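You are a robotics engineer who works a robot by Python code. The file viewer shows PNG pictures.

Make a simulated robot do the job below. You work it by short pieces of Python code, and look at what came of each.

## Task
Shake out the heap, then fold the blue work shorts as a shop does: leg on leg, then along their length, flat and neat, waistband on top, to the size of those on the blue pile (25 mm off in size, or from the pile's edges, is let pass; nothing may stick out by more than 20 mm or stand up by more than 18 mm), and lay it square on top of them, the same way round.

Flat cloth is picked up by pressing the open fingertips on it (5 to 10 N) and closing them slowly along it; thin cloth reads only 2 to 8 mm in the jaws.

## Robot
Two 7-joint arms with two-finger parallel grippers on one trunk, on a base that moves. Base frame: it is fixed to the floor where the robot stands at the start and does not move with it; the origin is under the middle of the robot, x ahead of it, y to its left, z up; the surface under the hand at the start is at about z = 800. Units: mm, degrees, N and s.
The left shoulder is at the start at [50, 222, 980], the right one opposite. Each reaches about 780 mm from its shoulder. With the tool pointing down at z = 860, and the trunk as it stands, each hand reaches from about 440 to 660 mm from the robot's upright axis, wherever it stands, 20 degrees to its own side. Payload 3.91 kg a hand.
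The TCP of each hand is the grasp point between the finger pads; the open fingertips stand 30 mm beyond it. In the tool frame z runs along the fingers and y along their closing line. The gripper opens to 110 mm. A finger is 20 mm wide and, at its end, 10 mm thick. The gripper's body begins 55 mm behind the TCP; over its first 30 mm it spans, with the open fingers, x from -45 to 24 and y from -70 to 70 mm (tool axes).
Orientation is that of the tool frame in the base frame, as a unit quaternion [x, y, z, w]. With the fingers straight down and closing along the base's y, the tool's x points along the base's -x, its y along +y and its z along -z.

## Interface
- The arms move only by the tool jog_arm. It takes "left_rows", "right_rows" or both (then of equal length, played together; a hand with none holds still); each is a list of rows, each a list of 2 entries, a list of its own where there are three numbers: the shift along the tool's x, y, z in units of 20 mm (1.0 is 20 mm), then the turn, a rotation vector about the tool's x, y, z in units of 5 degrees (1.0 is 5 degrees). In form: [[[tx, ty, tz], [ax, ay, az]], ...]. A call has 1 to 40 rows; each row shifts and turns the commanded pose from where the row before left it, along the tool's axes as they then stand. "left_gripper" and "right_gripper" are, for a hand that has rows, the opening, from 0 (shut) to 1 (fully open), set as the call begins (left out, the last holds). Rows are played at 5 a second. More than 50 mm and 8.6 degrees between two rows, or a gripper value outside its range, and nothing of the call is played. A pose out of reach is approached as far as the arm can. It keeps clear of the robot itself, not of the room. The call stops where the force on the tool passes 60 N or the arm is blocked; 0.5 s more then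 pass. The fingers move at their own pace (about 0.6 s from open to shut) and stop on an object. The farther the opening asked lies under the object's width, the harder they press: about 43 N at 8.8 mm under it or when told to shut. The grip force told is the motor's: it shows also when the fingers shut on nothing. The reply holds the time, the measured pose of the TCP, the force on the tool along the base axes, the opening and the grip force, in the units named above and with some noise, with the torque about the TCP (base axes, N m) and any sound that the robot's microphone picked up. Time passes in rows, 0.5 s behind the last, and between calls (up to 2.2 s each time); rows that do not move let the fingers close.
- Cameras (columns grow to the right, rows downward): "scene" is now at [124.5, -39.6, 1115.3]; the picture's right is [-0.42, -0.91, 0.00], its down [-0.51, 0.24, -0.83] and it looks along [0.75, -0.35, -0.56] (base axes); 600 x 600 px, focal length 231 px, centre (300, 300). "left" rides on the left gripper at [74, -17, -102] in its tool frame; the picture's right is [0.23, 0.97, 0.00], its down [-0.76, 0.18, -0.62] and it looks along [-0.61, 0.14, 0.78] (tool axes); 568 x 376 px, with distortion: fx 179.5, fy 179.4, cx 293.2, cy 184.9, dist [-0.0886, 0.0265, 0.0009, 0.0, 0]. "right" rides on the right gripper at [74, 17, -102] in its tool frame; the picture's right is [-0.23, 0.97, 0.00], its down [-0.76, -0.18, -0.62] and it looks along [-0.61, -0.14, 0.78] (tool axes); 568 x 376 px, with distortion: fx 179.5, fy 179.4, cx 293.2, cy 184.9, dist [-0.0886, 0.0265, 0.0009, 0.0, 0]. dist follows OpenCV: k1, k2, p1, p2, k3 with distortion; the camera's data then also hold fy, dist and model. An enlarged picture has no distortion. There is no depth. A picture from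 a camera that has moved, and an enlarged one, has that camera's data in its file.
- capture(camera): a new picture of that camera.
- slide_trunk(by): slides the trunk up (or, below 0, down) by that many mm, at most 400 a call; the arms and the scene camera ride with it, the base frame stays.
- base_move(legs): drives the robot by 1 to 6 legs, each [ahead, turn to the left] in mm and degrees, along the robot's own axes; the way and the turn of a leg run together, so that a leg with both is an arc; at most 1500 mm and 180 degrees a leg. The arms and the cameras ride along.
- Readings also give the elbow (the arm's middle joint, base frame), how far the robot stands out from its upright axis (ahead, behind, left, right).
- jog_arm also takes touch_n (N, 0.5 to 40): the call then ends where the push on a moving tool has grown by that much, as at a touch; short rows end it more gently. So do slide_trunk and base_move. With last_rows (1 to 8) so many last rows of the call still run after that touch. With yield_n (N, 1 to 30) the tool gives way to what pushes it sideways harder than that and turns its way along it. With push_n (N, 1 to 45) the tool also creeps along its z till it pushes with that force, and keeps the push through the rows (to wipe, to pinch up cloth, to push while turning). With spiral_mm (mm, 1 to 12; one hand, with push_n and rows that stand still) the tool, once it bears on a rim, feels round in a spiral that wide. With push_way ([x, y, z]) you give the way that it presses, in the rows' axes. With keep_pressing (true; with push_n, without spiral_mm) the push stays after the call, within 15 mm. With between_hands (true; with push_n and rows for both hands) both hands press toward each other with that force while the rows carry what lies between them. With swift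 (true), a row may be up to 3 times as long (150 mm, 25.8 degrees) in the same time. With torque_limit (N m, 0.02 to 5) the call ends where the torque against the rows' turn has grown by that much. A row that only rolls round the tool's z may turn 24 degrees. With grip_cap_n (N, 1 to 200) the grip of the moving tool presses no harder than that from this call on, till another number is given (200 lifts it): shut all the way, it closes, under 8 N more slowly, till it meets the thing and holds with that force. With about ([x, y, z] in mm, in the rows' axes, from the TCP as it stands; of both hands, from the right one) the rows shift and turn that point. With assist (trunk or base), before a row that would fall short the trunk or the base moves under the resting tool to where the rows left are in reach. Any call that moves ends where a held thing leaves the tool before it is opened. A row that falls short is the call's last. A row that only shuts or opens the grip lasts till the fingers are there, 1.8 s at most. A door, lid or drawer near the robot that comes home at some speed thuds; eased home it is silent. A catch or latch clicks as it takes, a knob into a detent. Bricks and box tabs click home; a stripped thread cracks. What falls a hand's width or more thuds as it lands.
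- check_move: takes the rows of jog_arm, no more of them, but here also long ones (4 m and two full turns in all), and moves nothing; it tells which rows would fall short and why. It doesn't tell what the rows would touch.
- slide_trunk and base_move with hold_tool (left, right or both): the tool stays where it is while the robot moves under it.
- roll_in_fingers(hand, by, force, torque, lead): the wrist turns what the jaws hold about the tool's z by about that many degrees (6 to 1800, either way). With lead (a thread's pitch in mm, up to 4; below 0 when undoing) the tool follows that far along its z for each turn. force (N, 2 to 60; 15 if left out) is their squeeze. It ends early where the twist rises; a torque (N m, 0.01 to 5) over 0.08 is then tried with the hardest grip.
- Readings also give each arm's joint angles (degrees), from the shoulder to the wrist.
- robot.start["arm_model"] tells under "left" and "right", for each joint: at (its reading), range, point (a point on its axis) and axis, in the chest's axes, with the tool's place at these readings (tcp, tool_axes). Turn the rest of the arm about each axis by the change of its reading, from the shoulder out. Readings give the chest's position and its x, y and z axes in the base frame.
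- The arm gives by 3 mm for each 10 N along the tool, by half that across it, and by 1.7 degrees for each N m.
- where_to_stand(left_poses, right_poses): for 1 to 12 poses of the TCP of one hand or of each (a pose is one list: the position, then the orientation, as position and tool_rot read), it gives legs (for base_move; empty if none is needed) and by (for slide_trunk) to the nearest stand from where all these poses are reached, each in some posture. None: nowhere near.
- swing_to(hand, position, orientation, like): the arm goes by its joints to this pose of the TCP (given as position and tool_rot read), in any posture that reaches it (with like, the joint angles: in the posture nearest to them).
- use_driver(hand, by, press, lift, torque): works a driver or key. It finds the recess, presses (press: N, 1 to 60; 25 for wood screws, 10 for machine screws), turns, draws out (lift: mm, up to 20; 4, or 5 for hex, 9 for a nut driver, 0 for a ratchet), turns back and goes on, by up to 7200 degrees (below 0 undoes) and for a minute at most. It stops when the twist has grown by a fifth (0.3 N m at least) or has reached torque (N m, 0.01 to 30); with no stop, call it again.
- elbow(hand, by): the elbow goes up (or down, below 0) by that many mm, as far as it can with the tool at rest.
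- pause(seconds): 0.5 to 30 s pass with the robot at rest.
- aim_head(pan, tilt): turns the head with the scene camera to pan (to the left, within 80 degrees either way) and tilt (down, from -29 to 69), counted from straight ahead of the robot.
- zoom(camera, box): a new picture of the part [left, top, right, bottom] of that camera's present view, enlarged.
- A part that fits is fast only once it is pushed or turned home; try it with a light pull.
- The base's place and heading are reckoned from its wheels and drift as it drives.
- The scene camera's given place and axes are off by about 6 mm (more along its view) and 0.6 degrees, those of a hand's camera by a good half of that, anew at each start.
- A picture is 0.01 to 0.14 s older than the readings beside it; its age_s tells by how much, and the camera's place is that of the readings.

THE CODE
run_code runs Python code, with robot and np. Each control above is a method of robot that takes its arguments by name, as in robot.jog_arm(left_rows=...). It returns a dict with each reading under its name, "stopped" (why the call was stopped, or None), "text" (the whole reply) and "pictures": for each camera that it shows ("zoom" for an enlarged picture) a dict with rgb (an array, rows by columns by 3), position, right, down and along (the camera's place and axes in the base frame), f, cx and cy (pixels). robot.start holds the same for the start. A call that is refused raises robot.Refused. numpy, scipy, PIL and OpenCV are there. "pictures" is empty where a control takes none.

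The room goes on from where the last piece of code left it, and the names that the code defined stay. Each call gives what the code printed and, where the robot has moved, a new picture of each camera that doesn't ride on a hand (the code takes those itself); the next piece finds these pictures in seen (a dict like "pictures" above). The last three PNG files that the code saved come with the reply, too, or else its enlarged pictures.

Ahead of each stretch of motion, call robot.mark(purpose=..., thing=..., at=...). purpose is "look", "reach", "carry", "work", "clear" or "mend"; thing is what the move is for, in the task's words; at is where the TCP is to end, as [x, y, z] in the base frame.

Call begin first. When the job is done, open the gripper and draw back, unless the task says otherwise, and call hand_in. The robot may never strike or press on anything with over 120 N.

Request:
begin()

```text
The code runs in /workdir/runs/start0.
t: 0.0
left_position: [400.6, -49.3, 1066.6]
left_tool_rot: [-0.001, 1.0, 0.0, 0.0]
left_ft_force: [0.0, 0.0, 0.0]
left_torque: [0.0, 0.0, 0.0]
left_opening: 110.1
left_grip_force: 0.1
left_joint angles: [118.8, -2.2, -73.9, 61.9, 110.7, -115.2, 73.0]
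left_elbow: [307.0, 192.0, 1128.0]
right_position: [343.5, -314.5, 1138.8]
right_tool_rot: [0.0, 1.0, 0.0, 0.0]
right_ft_force: [0.0, 0.0, 0.0]
right_torque: [0.0, 0.0, 0.0]
right_opening: 110.1
right_grip_force: 0.0
right_joint angles: [-9.0, 138.2, 39.1, 83.0, -41.2, 112.4, -155.3]
right_elbow: [101.0, -411.0, 1205.0]
trunk travel left (down, up): [-222.0, 261.0]
robot x, y, heading: [-0.3, 2.7, 0.2]
stands out: [440.0, 290.0, 290.0, 480.0]
chest position: [0.0, 0.0, 979.9]
chest axes: [[1.0, 0.0, 0.0], [0.0, 1.0, 0.0], [0.0, 0.0, 1.0]]
head pan, tilt: [-25.1, 34.2]
at 0 s; pictures: scene
```

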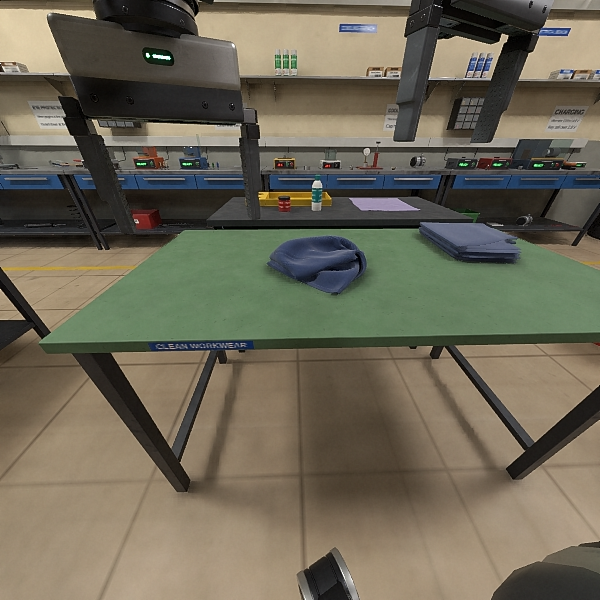

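```python
import json
from PIL import Image
print({k:v for k,v in robot.start.items() if k not in ('pictures','text')})
p=robot.start['pictures']['scene']
print({k:v for k,v in p.items() if k!='rgb'})
z1=robot.zoom(camera='scene',box=[250,205,390,315])
z2=robot.zoom(camera='scene',box=[400,190,540,300])
l=robot.capture(camera='left'); r=robot.capture(camera='right')
Image.fromarray(z1['pictures']['zoom']['rgb']).save('a.png')
Image.fromarray(z2['pictures']['zoom']['rgb']).save('b.png')
Image.fromarray(np.vstack([l['pictures']['left']['rgb'],r['pictures']['right']['rgb']])).save('c.png')
for z in (z1,z2): print({k:v for k,v in z['pictures']['zoom'].items() if k!='rgb'}, z['pictures']['zoom']['rgb'].shape)
print({k:v for k,v in l['pictures']['left'].items() if k!='rgb'})
```

```text
{'stopped': None, 't': 0.0, 'left_position': [400.6, -49.3, 1066.6], 'left_tool_rot': [-0.001, 1.0, 0.0, 0.0], 'left_ft_force': [0.0, 0.0, 0.0], 'left_torque': [0.0, 0.0, 0.0], 'left_opening': 110.1, 'left_grip_force': 0.1, 'left_joint angles': [118.8, -2.2, -73.9, 61.9, 110.7, -115.2, 73.0], 'left_elbow': [307.0, 192.0, 1128.0], 'right_position': [343.5, -314.5, 1138.8], 'right_tool_rot': [0.0, 1.0, 0.0, 0.0], 'right_ft_force': [0.0, 0.0, 0.0], 'right_torque': [0.0, 0.0, 0.0], 'right_opening': 110.1, 'right_grip_force': 0.0, 'right_joint angles': [-9.0, 138.2, 39.1, 83.0, -41.2, 112.4, -155.3], 'right_elbow': [101.0, -411.0, 1205.0], 'trunk travel left (down, up)': [-222.0, 261.0], 'robot x, y, heading': [-0.3, 2.7, 0.2], 'stands out': [440.0, 290.0, 290.0, 480.0], 'chest position': [0.0, 0.0, 979.9], 'chest axes': [[1.0, 0.0, 0.0], [0.0, 1.0, 0.0], [0.0, 0.0, 1.0]], 'head pan, tilt': [-25.1, 34.2], 'arm_model': {'left': {'at': [118.82, -2.22, -73.91, 61.93, 110.66, -115.19, 73.02], 'range':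 [[-66.0, 170.0], [-23.0, 147.0], [-147.0, 147.0], [2.0, 144.0], [-164.0, 164.0], [-115.0, 115.0], [-172.0, 172.0]], 'point': [[50.0, 157.8, 0.0], [50.0, 222.2, 0.0], [128.2, 218.8, 43.0], [307.2, 191.5, 147.9], [348.7, 120.1, 193.4], [400.6, -49.4, 276.7], [400.6, -49.3, 221.7]], 'axis': [[0.0, -1.0, 0.0], [-0.4821, 0.0, 0.8761], [-0.8755, 0.0387, -0.4817], [0.4538, -0.277, -0.847], [-0.2652, 0.8654, -0.4251], [-0.9561, -0.293, 0.0001], [0.0002, -0.0004, 1.0]], 'slides': [False, False, False, False, False, False, False], 'tcp': [400.6, -49.3, 86.7], 'tool_axes': [[-1.0, -0.0011, 0.0002], [-0.0011, 1.0, 0.0004], [-0.0002, 0.0004, -1.0]]}, 'right': {'at': [-8.97, 138.2, 39.1, 83.0, -41.24, 112.43, -155.32], 'range': [[-66.0, 170.0], [-23.0, 147.0], [-147.0, 147.0], [2.0, 144.0], [-164.0, 164.0], [-115.0, 115.0], [-172.0, 172.0]], 'point': [[50.0, -157.8, 0.0], [50.0, -222.2, 0.0], [60.4, -281.7, 65.7], [101.2, -411.2, 225.0], [178.9, -390.1, 274.1], [343.4, -314.6, 348.9], [343.4, -314.6, 293.9]], 'axis': [[0.0, -1.0, 0.0], [-0.9878, 0.0, 0.1559], [0.1162, -0.6665, 0.7364], [-0.5424, 0.5785, 0.6092], [0.84, 0.3854, 0.3819], [-0.417, 0.9089, 0.0], [0.0004, 0.0002, -1.0]], 'slides': [False, False, False, False, False, False, False], 'tcp': [343.5, -314.5, 158.9], 'tool_axes': [[-1.0, 0.0006, -0.0004], [0.0006, 1.0, 0.0002], [0.0004, 0.0002, -1.0]]}}}
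{'position': array([ 124.5,  -39.6, 1115.3]), 'right': array([-0.4243, -0.9055,  0.    ]), 'down': array([-0.5091,  0.2386, -0.827 ]), 'along': array([ 0.7489, -0.3509, -0.5622]), 'f': 231.2, 'cx': 300.0, 'cy': 300.0, 'age_s': 0.036}
{'position': array([ 124.5,  -39.6, 1115.3]), 'right': array([-0.4243, -0.9055,  0.    ]), 'down': array([-0.5091,  0.2386, -0.827 ]), 'along': array([ 0.7489, -0.3509, -0.5622]), 'f': 990.9, 'cx': 214.3, 'cy': 471.4, 'age_s': 0.036} (600, 600, 3)
{'position': array([ 124.5,  -39.6, 1115.3]), 'right': array([-0.4243, -0.9055,  0.    ]), 'down': array([-0.5091,  0.2386, -0.827 ]), 'along': array([ 0.7489, -0.3509, -0.5622]), 'f': 990.9, 'cx': -428.6, 'cy': 535.7, 'age_s': 0.036} (600, 600, 3)
{'position': array([ 325.7,  -66.4, 1167.5]), 'right': array([-0.2288,  0.9735,  0.    ]), 'down': array([0.7611, 0.1789, 0.6235]), 'along': array([ 0.607 ,  0.1427, -0.7818]), 'f': 179.5, 'cx': 293.2, 'cy': 184.9, 'fy': 179.4, 'dist': array([-0.0886,  0.0265,  0.0009,  0.    ,  0.    ]), 'model': 'radial', 'age_s': 0.035}
at 0 s; pictures: a.png, b.png, c.png
```

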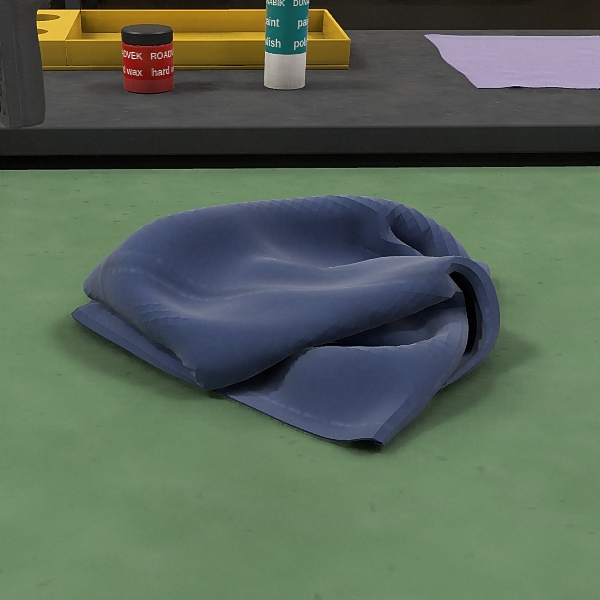

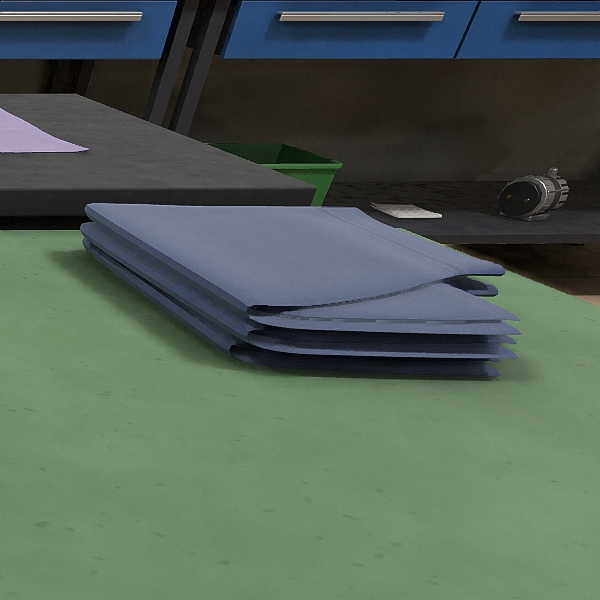

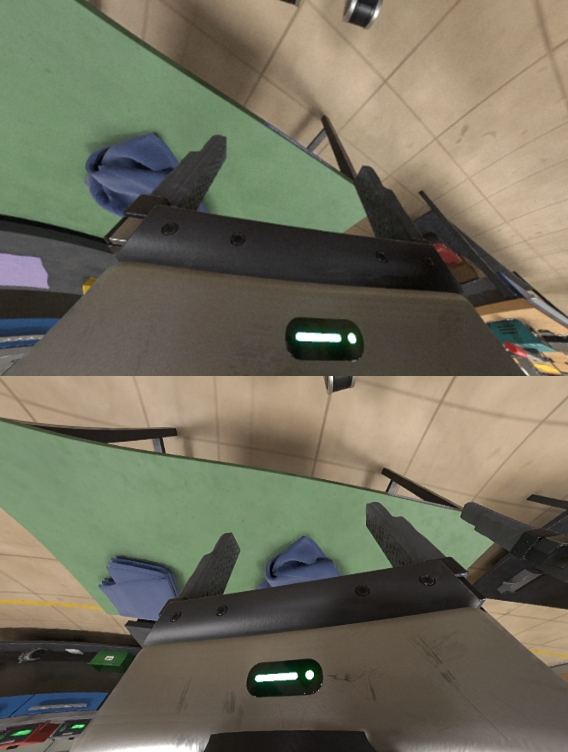

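```python
import cv2
from scipy.spatial.transform import Rotation as Rot
def ray(p,u,v):
    if 'dist' in p and p.get('dist') is not None:
        K=np.array([[p['f'],0,p['cx']],[0,p.get('fy',p['f']),p['cy']],[0,0,1]])
        q=cv2.undistortPointsIter(np.array([[[u,v]]],float),K,np.array(p['dist'],float),None,None,(3,100,1e-9))[0,0]
        x,y=q
    else:
        x=(u-p['cx'])/p['f']; y=(v-p['cy'])/p['f']
    d=np.array(p['along'])+x*np.array(p['right'])+y*np.array(p['down'])
    return d/np.linalg.norm(d)
def hit(p,u,v,z=800):
    d=ray(p,u,v); o=np.array(p['position'])
    return o+d*(z-o[2])/d[2]
def proj(p,P):
    P=np.asarray(P,float)-np.array(p['position'])
    zz=P@np.array(p['along']); x=P@np.array(p['right'])/zz; y=P@np.array(p['down'])/zz
    if 'dist' in p and p.get('dist') is not None:
        k1,k2,p1,p2,k3=p['dist']; r2=x*x+y*y
        f=1+k1*r2+k2*r2*r2+k3*r2**3
        x,y=x*f+2*p1*x*y+p2*(r2+2*x*x), y*f+p1*(r2+2*y*y)+2*p2*x*y
    u=p['cx']+p['f']*x; v=p['cy']+p.get('fy',p['f'])*y
    u=np.where(zz>1,u,-1e4); v=np.where(zz>1,v,-1e4)
    return np.stack([u,v],-1)
def tri(obs):
    A=np.zeros((3,3));b=np.zeros(3)
    for p,u,v in obs:
        d=ray(p,u,v);M=np.eye(3)-np.outer(d,d);A+=M;b+=M@np.array(p['position'])
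    X=np.linalg.solve(A,b)
    return X,[float(np.linalg.norm(np.cross(X-p['position'],ray(p,u,v)))) for p,u,v in obs]
S0=robot.start['pictures']['scene']
for n,(u,v) in dict(nl=(40,343),nr=(600,331),fl=(184,230),fr=(487,227),r=(600,270),heap=(320,268),p1=(454,259),p2=(517,263),p3=(420,233)).items():
    print(n,hit(S0,u,v).round(0))
L0=l['pictures']['left'];R0=r['pictures']['right']
print(tri([(S0,40,343),(L0,368,218)]))
print(tri([(z1['pictures']['zoom'],381,446),(L0,156,132),(R0,305,536-376)]))
```

```text
nl [623. 274. 800.]
nr [ 185. -739.  800.]
fl [1253.   -8.  800.]
fr [  718. -1253.   800.]
r [  308. -1119.   800.]
heap [ 676. -365.  800.]
p1 [ 547. -796.  800.]
p2 [ 441. -948.  800.]
p3 [ 786. -910.  800.]
(array([815.88133202, 385.90889008, 672.69220512]), [10.523065593401304, 10.52306559340122])
(array([ 527.65152242, -327.7431916 ,  804.4110267 ]), [7.521551839195685, 4.453232852767853, 3.591517725069641])
at 0 s; pictures: none, as the robot has not moved
```

```python
z3=robot.zoom(camera='scene',box=[417,190,527,300])['pictures']['zoom']
z4=robot.zoom(camera='right',box=[85,160,195,270])['pictures']['zoom']
z5=robot.zoom(camera='left',box=[75,110,215,250])['pictures']['zoom']
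def sv(p,n,s=1):
    a=p['rgb'] if isinstance(p,dict) else p
    im=Image.fromarray(a)
    if s!=1: im=im.resize((int(im.width*s),int(im.height*s)),Image.LANCZOS)
    im.save(n)
sv(z3,'a.png',1.6);sv(z4,'b.png',1.5);sv(z5,'c.png',1.5)
print(z4['rgb'].shape,z5['rgb'].shape)
```

```text
(377, 568, 3) (377, 568, 3)
at 0 s; pictures: a.png, b.png, c.png
```

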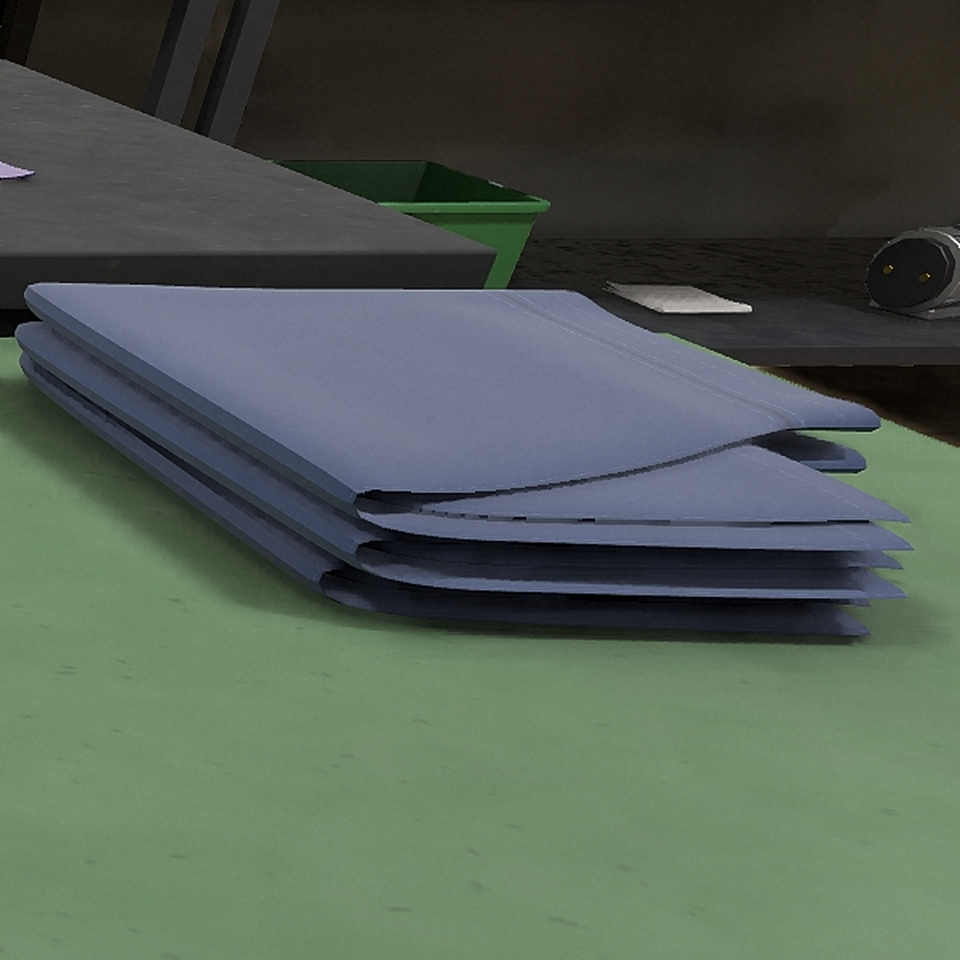

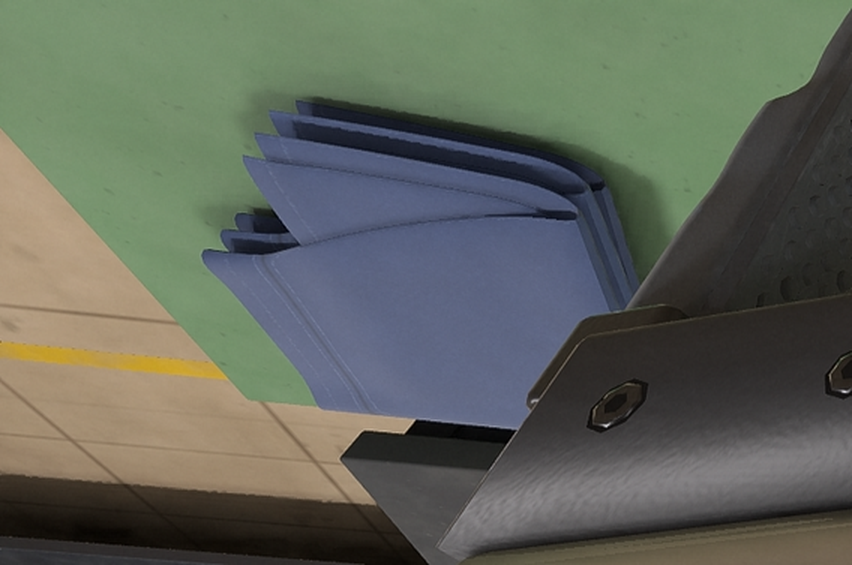

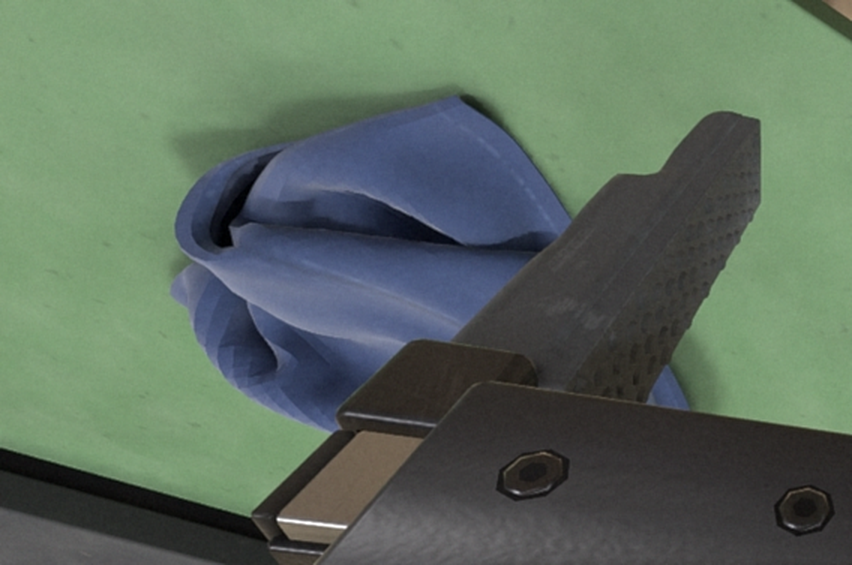

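```python
th=np.radians(-23.4)
N=np.array([np.cos(th),np.sin(th),0]);T=np.array([-np.sin(th),np.cos(th),0]);Z=np.array([0,0,1.])
def tb(P): P=np.asarray(P,float); return np.stack([P@N,P@T,P[...,2]],-1)
def bt(n,t,z): return n*N+t*T+z*Z
for n,(a,b) in dict(wn=((880,420),(203,257)),hem1=((910,522),(244,156)),hem2=((915,549),(255,133)),hem3=((908,597),(270,110)),hem4=((872,634),(296,100)),fn=((357,495),(577,215)),wf=((580,292),(320,408))).items():
    X,e=tri([(z3,a[0]/1.6,a[1]/1.6),(z4,b[0]/1.5,b[1]/1.5)])
    print(n,tb(X).round(0),np.round(e,1))
for z in (830,840,850):
  print(z,[tb(hit(z3,u/1.6,v/1.6,z)).round(0)[:2] for u,v in [(880,420),(580,292),(30,287),(357,495),(910,522)]])
```

```text
wn [ 914. -776.  835.] [9.1 9.1]
hem1 [ 809. -702.  834.] [8.1 8.1]
hem2 [ 789. -688.  832.] [8.1 8.1]
hem3 [ 784. -690.  816.] [8.1 8.1]
hem4 [ 788. -689.  800.] [8.1 8.1]
fn [ 812. -498.  846.] [6.3 6.3]
wf [1092. -774.  837.] [10.1 10.1]
830 [array([ 924., -799.]), array([1108., -801.]), array([1125., -536.]), array([ 848., -533.]), array([ 816., -721.])]
840 [array([ 896., -771.]), array([1074., -773.]), array([1090., -516.]), array([ 823., -514.]), array([ 792., -695.])]
850 [array([ 869., -742.]), array([1040., -744.]), array([1055., -497.]), array([ 798., -495.]), array([ 768., -670.])]
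at 0 s; pictures: none, as the robot has not moved
```

```python
ST={}
def upd(r):
    global ST
    for k,v in r.items():
        if k not in('pictures','text'): ST[k]=v
    return r
upd(robot.start)
def show(r=None):
    s=ST
    print('t',s['t'],'stopped',s.get('stopped'))
    for h in('left','right'):
        print(h,'ntz',tb(s[h+'_position']).round(1),'rot',s[h+'_tool_rot'],'F',s[h+'_ft_force'],'open',s[h+'_opening'],'grip',s[h+'_grip_force'],'q',s[h+'_joint angles'],'elb',tb(s[h+'_elbow']).round(0))
    x,y,hd=s['robot x, y, heading']
    print('base nt',tb([x,y,0]).round(0)[:2],hd,'chest',s['chest position'],'out',s['stands out'],'head',s['head pan, tilt'])
robot.mark(purpose='reach',thing='heap of blue work shorts',at=[520,-230,1300])
upd(robot.slide_trunk(by=230))
upd(robot.base_move(legs=[[150,-23.6]]))
r=upd(robot.aim_head(pan=0,tilt=55))
print(r['text'])
show()
```

```text
t: 6.6
left_position: [492.8, -236.2, 1296.7]
left_tool_rot: [0.204, 0.979, 0.0, 0.0]
left_ft_force: [1.2, 0.7, 0.5]
left_torque: [0.13, 0.28, 0.07]
left_opening: 110.1
left_grip_force: 0.1
left_joint angles: [118.9, -2.2, -73.9, 61.8, 110.7, -115.3, 73.0]
left_elbow: [504.0, 22.0, 1358.0]
right_position: [333.9, -456.1, 1369.1]
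right_tool_rot: [0.205, 0.979, 0.0, 0.0]
right_ft_force: [1.1, -0.5, 2.2]
right_torque: [-0.09, 0.34, -0.14]
right_opening: 110.1
right_grip_force: 0.0
right_joint angles: [-8.9, 138.3, 39.1, 82.8, -41.1, 112.5, -155.4]
right_elbow: [73.0, -447.0, 1435.0]
trunk travel left (down, up): [-451.0, 31.0]
robot x, y, heading: [143.3, -31.0, -23.5]
stands out: [450.0, 290.0, 290.0, 480.0]
chest position: [145.7, -30.3, 1209.4]
chest axes: [[0.9157, -0.402, 0.0], [0.402, 0.9157, 0.0], [0.0, 0.0, 1.0]]
head pan, tilt: [0.0, 54.9]
t 6.6 stopped None
left ntz [ 546.1  -21.1 1296.7] rot [0.204, 0.979, 0.0, 0.0] F [1.2, 0.7, 0.5] open 110.1 grip 0.1 q [118.9, -2.2, -73.9, 61.8, 110.7, -115.3, 73.0] elb [ 454.  220. 1358.]
right ntz [ 487.6 -286.  1369.1] rot [0.205, 0.979, 0.0, 0.0] F [1.1, -0.5, 2.2] open 110.1 grip 0.0 q [-8.9, 138.3, 39.1, 82.8, -41.1, 112.5, -155.4] elb [ 245. -381. 1435.]
base nt [144.  28.] -23.5 chest [145.7, -30.3, 1209.4] out [450.0, 290.0, 290.0, 480.0] head [0.0, 54.9]
at 7 s; pictures: scene
```

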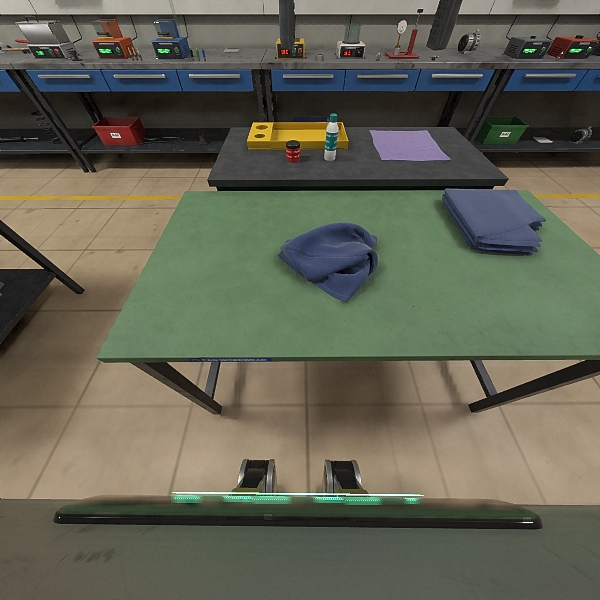

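```python
S1=seen['scene']
print({k:v for k,v in S1.items() if k!='rgb'}, tb(S1['position']))
for n,(u,v) in dict(nl=(97,358),nr=(600,356),fl=(185,192),fr=(528,191),r=(600,265),dl=(208,181),dr=(508,179)).items():
    print(n,tb(hit(S1,u,v)).round(0))
print(tri([(S0,40,343),(S1,97,358)]),tri([(S0,184,230),(S1,185,192)]))
print('wheels',tb(hit(S1,258,460,60)),tb(hit(S1,341,460,60)))
def zm(cam,box): return robot.zoom(camera=cam,box=[int(b) for b in box])['pictures']['zoom']
h1=zm('scene',[270,203,390,323]); p1=zm('scene',[435,165,555,285])
sv(h1,'a.png',1.5); sv(p1,'b.png',1.5)
l=robot.capture(camera='left')['pictures']['left']; r=robot.capture(camera='right')['pictures']['right']
sv(np.vstack([l['rgb'],r['rgb']]),'c.png')
```

```text
{'position': array([ 251.5,  -76.8, 1313.9]), 'right': array([-0.4019, -0.9157,  0.    ]), 'down': array([-0.7492,  0.3289, -0.5749]), 'along': array([ 0.5264, -0.2311, -0.8182]), 'f': 231.2, 'cx': 300.0, 'cy': 300.0, 'age_s': 0.037} [ 261.31624636   29.39913924 1313.9       ]
nl [461. 497. 800.]
nr [ 460. -668.  800.]
fl [1159.  490.  800.]
fr [1159. -902.  800.]
r [ 748. -885.  800.]
dl [1243.  416.  800.]
dr [1253. -870.  800.]
(array([618.92621565, 271.49603066, 802.39807427]), [0.03737716002320222, 0.03737716002319095]) (array([1265.45908336,   -8.9429287 ,  796.28859958]), [1.2354438990763976, 1.235443899076375])
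wheels [271.21138162 216.65789147  60.        ] [ 269.29492015 -153.51173471   60.        ]
at 7 s; pictures: a.png, b.png, c.png
```

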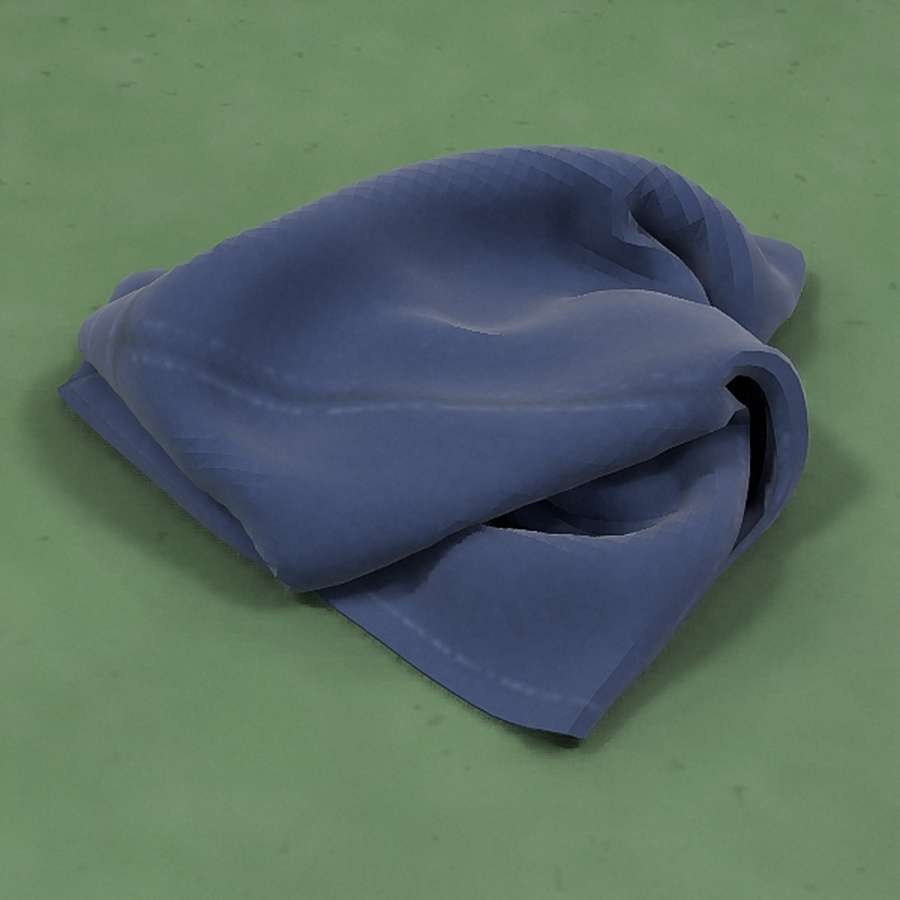

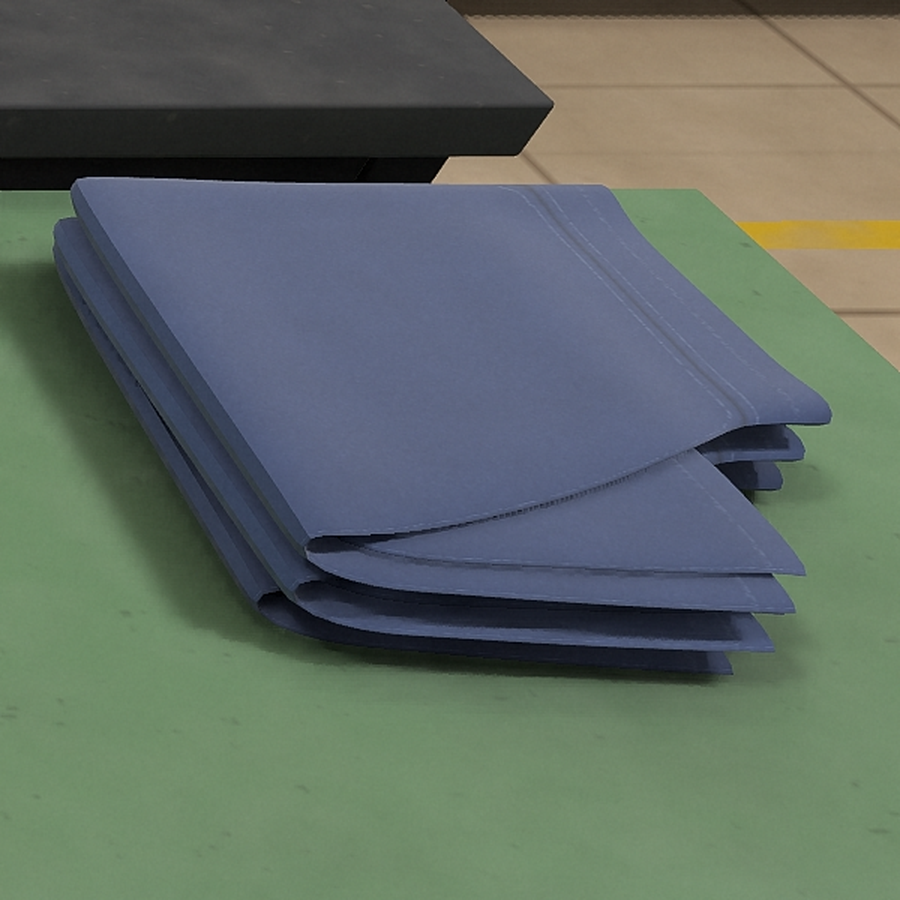

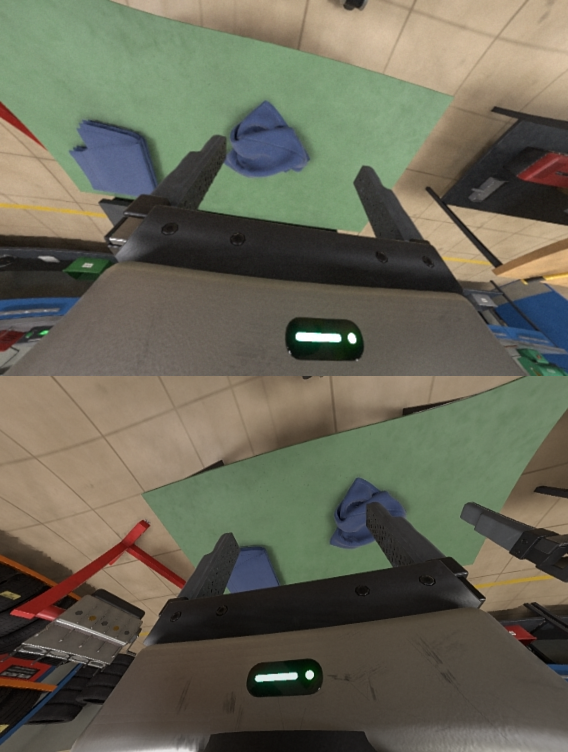

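```python
hl=zm('left',[215,92,325,184]); hr=zm('right',[315,95,420,182]); pl=zm('left',[55,110,175,205])
sv(hl,'a.png',2); sv(hr,'b.png',2); sv(pl,'c.png',2)
L1,R1=l,r
```

```text
at 7 s; pictures: a.png, b.png, c.png
```

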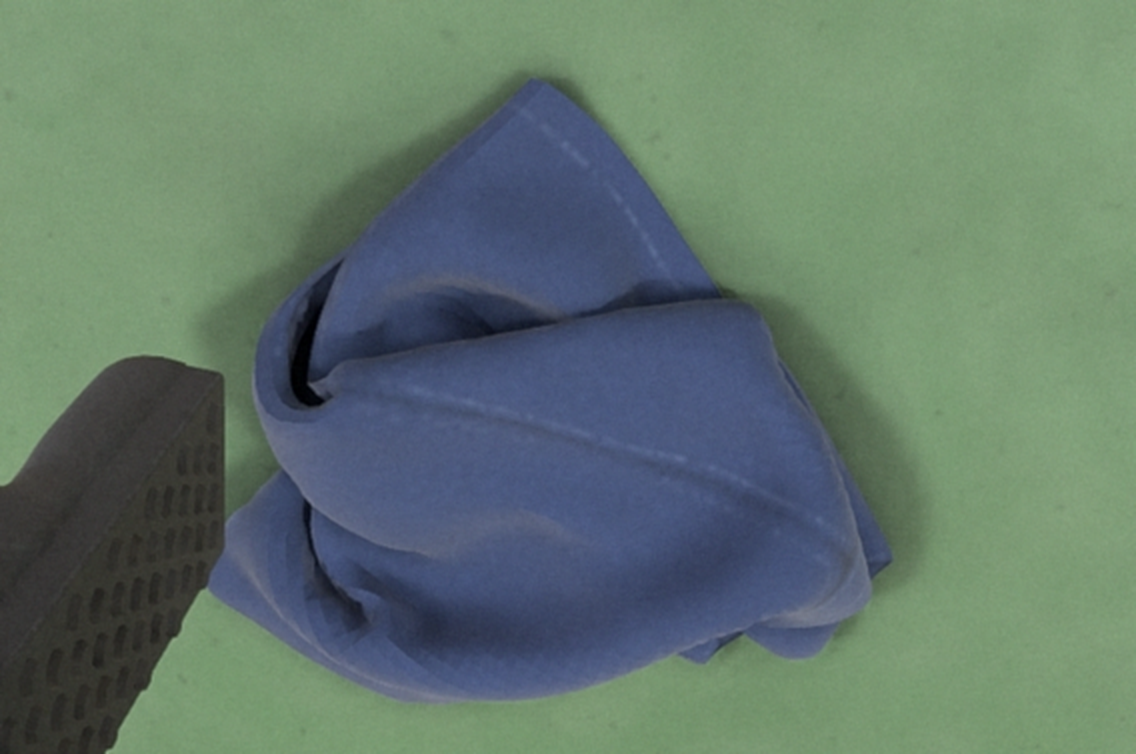

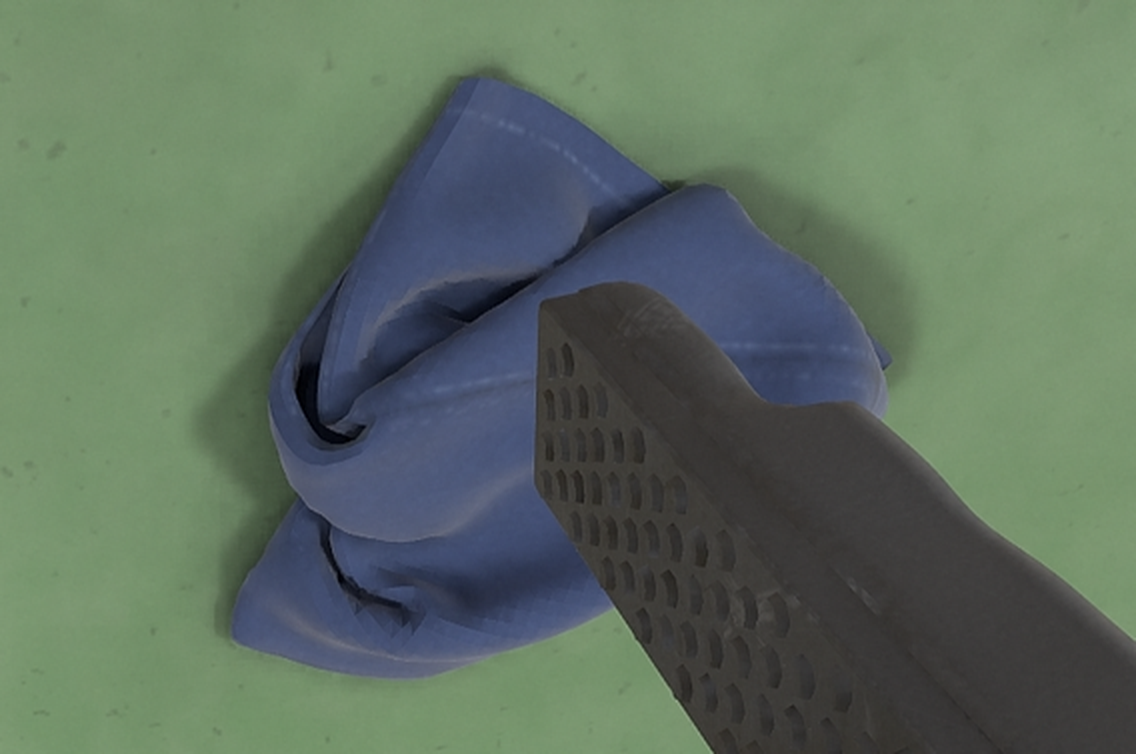

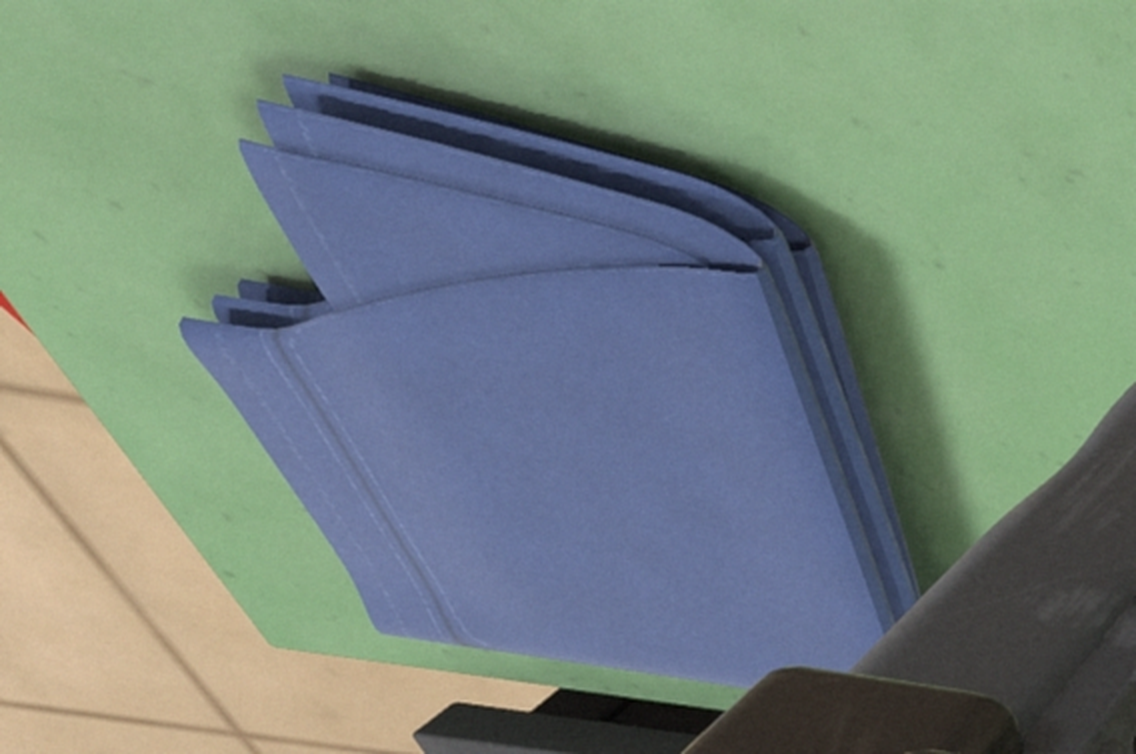

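```python
h2=zm('scene',[262,210,342,290]); hl2=zm('left',[262,130,332,190])
def enh(a,g=0.7):
    a=a.astype(float)/255
    return (np.clip(a**g*1.15-0.1,0,1)*255).astype(np.uint8)
sv(enh(h2['rgb']),'a.png',1.5); sv(enh(hl2['rgb']),'b.png',2)
for n,(a,b,c) in dict(hemin=((583,738),(535,80),(470,78)),hemout=((58,389),(891,562),(891,362)),crotch=((727,385),(330,398),(365,430)),nearfold=((290,588),(755,307),(715,187)),rt=((803,255),(210,590),(234,635))).items():
    X,e=tri([(h1,a[0]/1.5,a[1]/1.5),(hl,b[0]/2,b[1]/2),(hr,c[0]/2,c[1]/2)])
    print(n,tb(X).round(0),np.round(e,1))
    X,e=tri([(hl,b[0]/2,b[1]/2),(hr,c[0]/2,c[1]/2)])
    print('   ',tb(X).round(0),np.round(e,1))
```

```text
hemin [612. -92. 818.] [8.4 6.5 4.7]
    [613. -90. 828.] [3.5 3.5]
hemout [785.  98. 818.] [6.3 5.5 4.2]
    [779.  95. 833.] [3.2 3.2]
crotch [ 734. -152.  869.] [7.9 5.9 4.1]
    [ 733. -150.  877.] [2.9 2.9]
nearfold [679.   8. 821.] [8.6 5.3 5.4]
    [677.   8. 836.] [2.2 2.2]
rt [ 865. -216.  821.] [10.6 10.3  4.6]
    [ 867. -212.  824.] [5.9 5.9]
at 7 s; pictures: a.png, b.png
```

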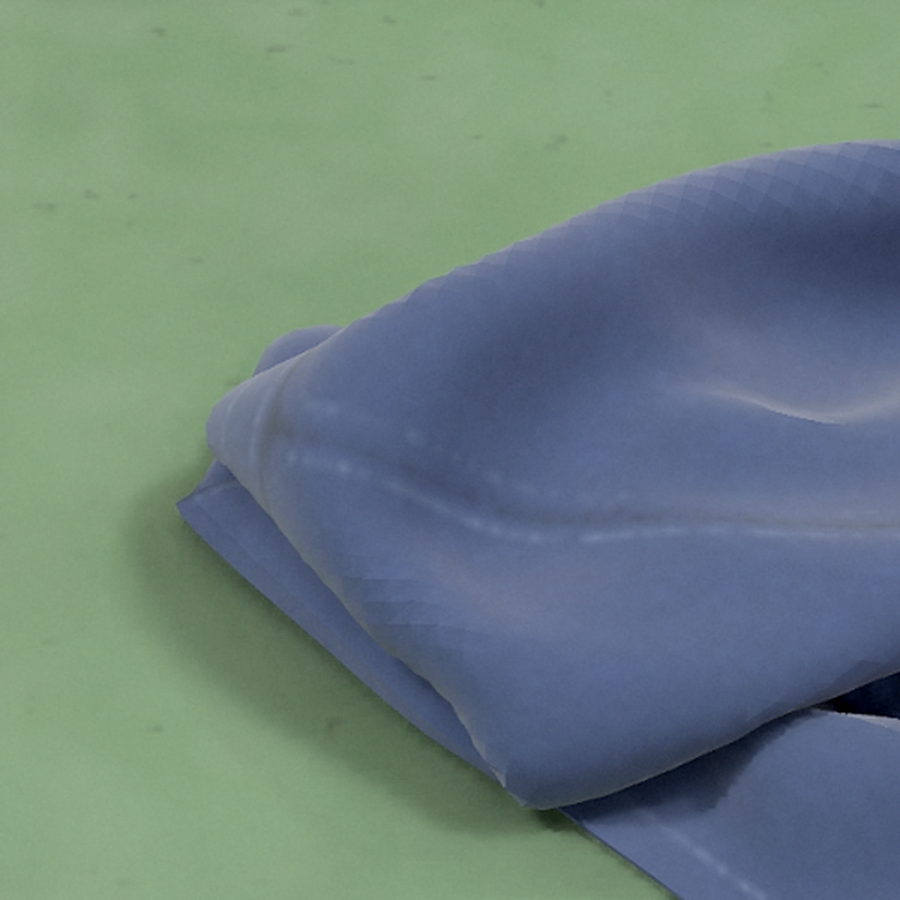

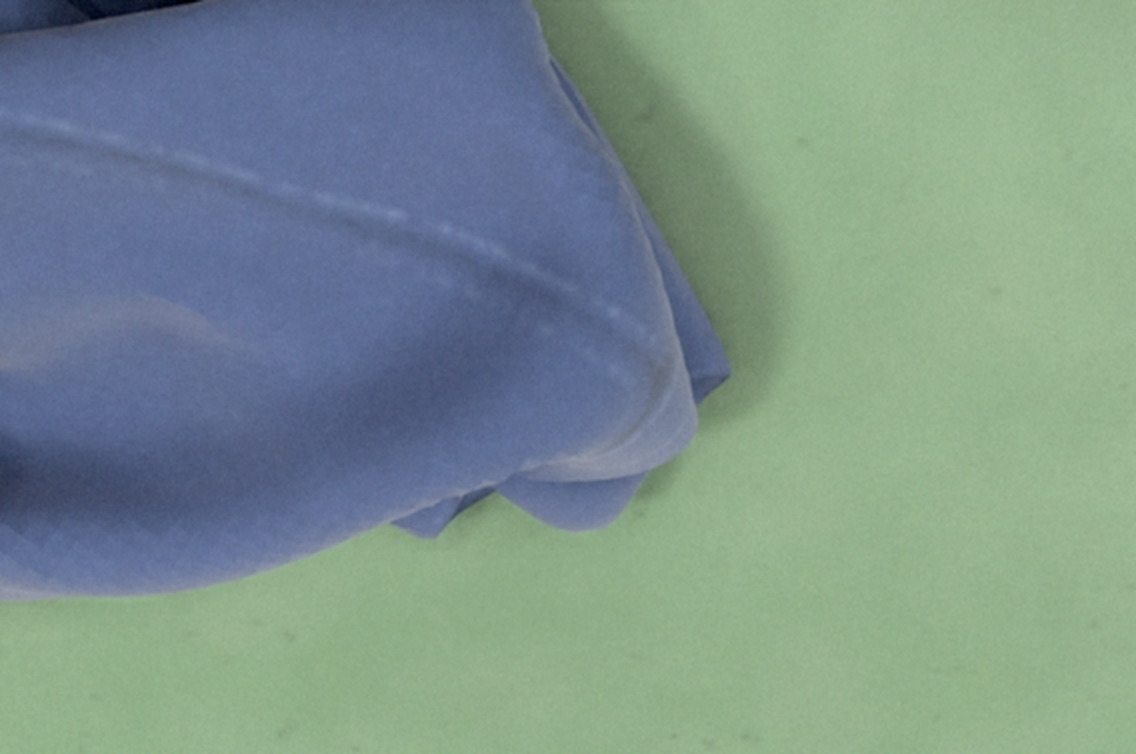

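```python
import time
CAL={c:np.zeros(6) for c in('scene','left','right')}
def cal(p,cam=None,c=None):
    cam=cam or p['cam']
    c=CAL[cam] if c is None else c
    R=np.array([p['right'],p['down'],p['along']],float).T
    U,_,Vt=np.linalg.svd(R);R=U@Vt
    q=dict(p);q['position']=np.array(p['position'])+R@c[:3]
    R2=R@Rot.from_rotvec(np.radians(c[3:])).as_matrix()
    q['right'],q['down'],q['along']=R2.T;q['cam']=cam;q['raw']=p
    return q
def cap(cam):
    p=robot.capture(camera=cam)['pictures'][cam];p['cam']=cam;return cal(p)
def zm(cam,box):
    W,H=(600,600) if cam=='scene' else (568,376)
    b=[int(max(0,box[0])),int(max(0,box[1])),int(min(W,box[2])),int(min(H,box[3]))]
    p=robot.zoom(camera=cam,box=b)['pictures']['zoom'];p['cam']=cam;return cal(p)
def grid(n0,n1,t0,t1,z,res):
    nn=np.arange(n1,n0,-res);tt=np.arange(t1,t0,-res)
    TT,NN=np.meshgrid(tt,nn)
    return NN[...,None]*N+TT[...,None]*T+z*Z
def warp(p,G):
    uv=proj(p,G).astype(np.float32)-0.5
    H,W=p['rgb'].shape[:2]
    ok=(uv[...,0]>0)&(uv[...,0]<W-1)&(uv[...,1]>0)&(uv[...,1]<H-1)
    return cv2.remap(p['rgb'],uv[...,0],uv[...,1],cv2.INTER_LINEAR),ok
def tiles(cam,n0,n1,t0,t1,z=800,step=350):
    p0=cap(cam);out=[p0]
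    H,W=p0['rgb'].shape[:2]
    kn=int(np.ceil((n1-n0)/step));kt=int(np.ceil((t1-t0)/step))
    for i in range(kn):
        for j in range(kt):
            a,b=n0+(n1-n0)*i/kn,n0+(n1-n0)*(i+1)/kn;c,d=t0+(t1-t0)*j/kt,t0+(t1-t0)*(j+1)/kt
            uv=proj(p0,grid(a,b,c,d,z,10).reshape(-1,3))
            ok=(uv[:,0]>0)&(uv[:,0]<W)&(uv[:,1]>0)&(uv[:,1]<H)
            if ok.sum()<30: continue
            lo=uv[ok].min(0)-8;hi=uv[ok].max(0)+8
            try: out.append(zm(cam,[*lo,*hi]))
            except Exception as e: print(e)
    return out
def top(ps,n0,n1,t0,t1,z=800,res=1):
    G=grid(n0,n1,t0,t1,z,res);img=np.zeros(G.shape[:2]+(3,),np.uint8)
    for p in sorted(ps,key=lambda p:p['f']):
        w,ok=warp(cal(p['raw']),G);img[ok]=w[ok]
    return img
t0=time.time()
TV={c:tiles(c,440,1180,-920,520) for c in CAL}
print(time.time()-t0,[len(v) for v in TV.values()])
ims={c:top(TV[c],440,1180,-920,520) for c in CAL}
for c,n in zip(CAL,'abc'): sv(ims[c],n+'.png',0.8)
```

```text
28.19652557373047 [16, 16, 16]
at 7 s; pictures: a.png, b.png, c.png
```

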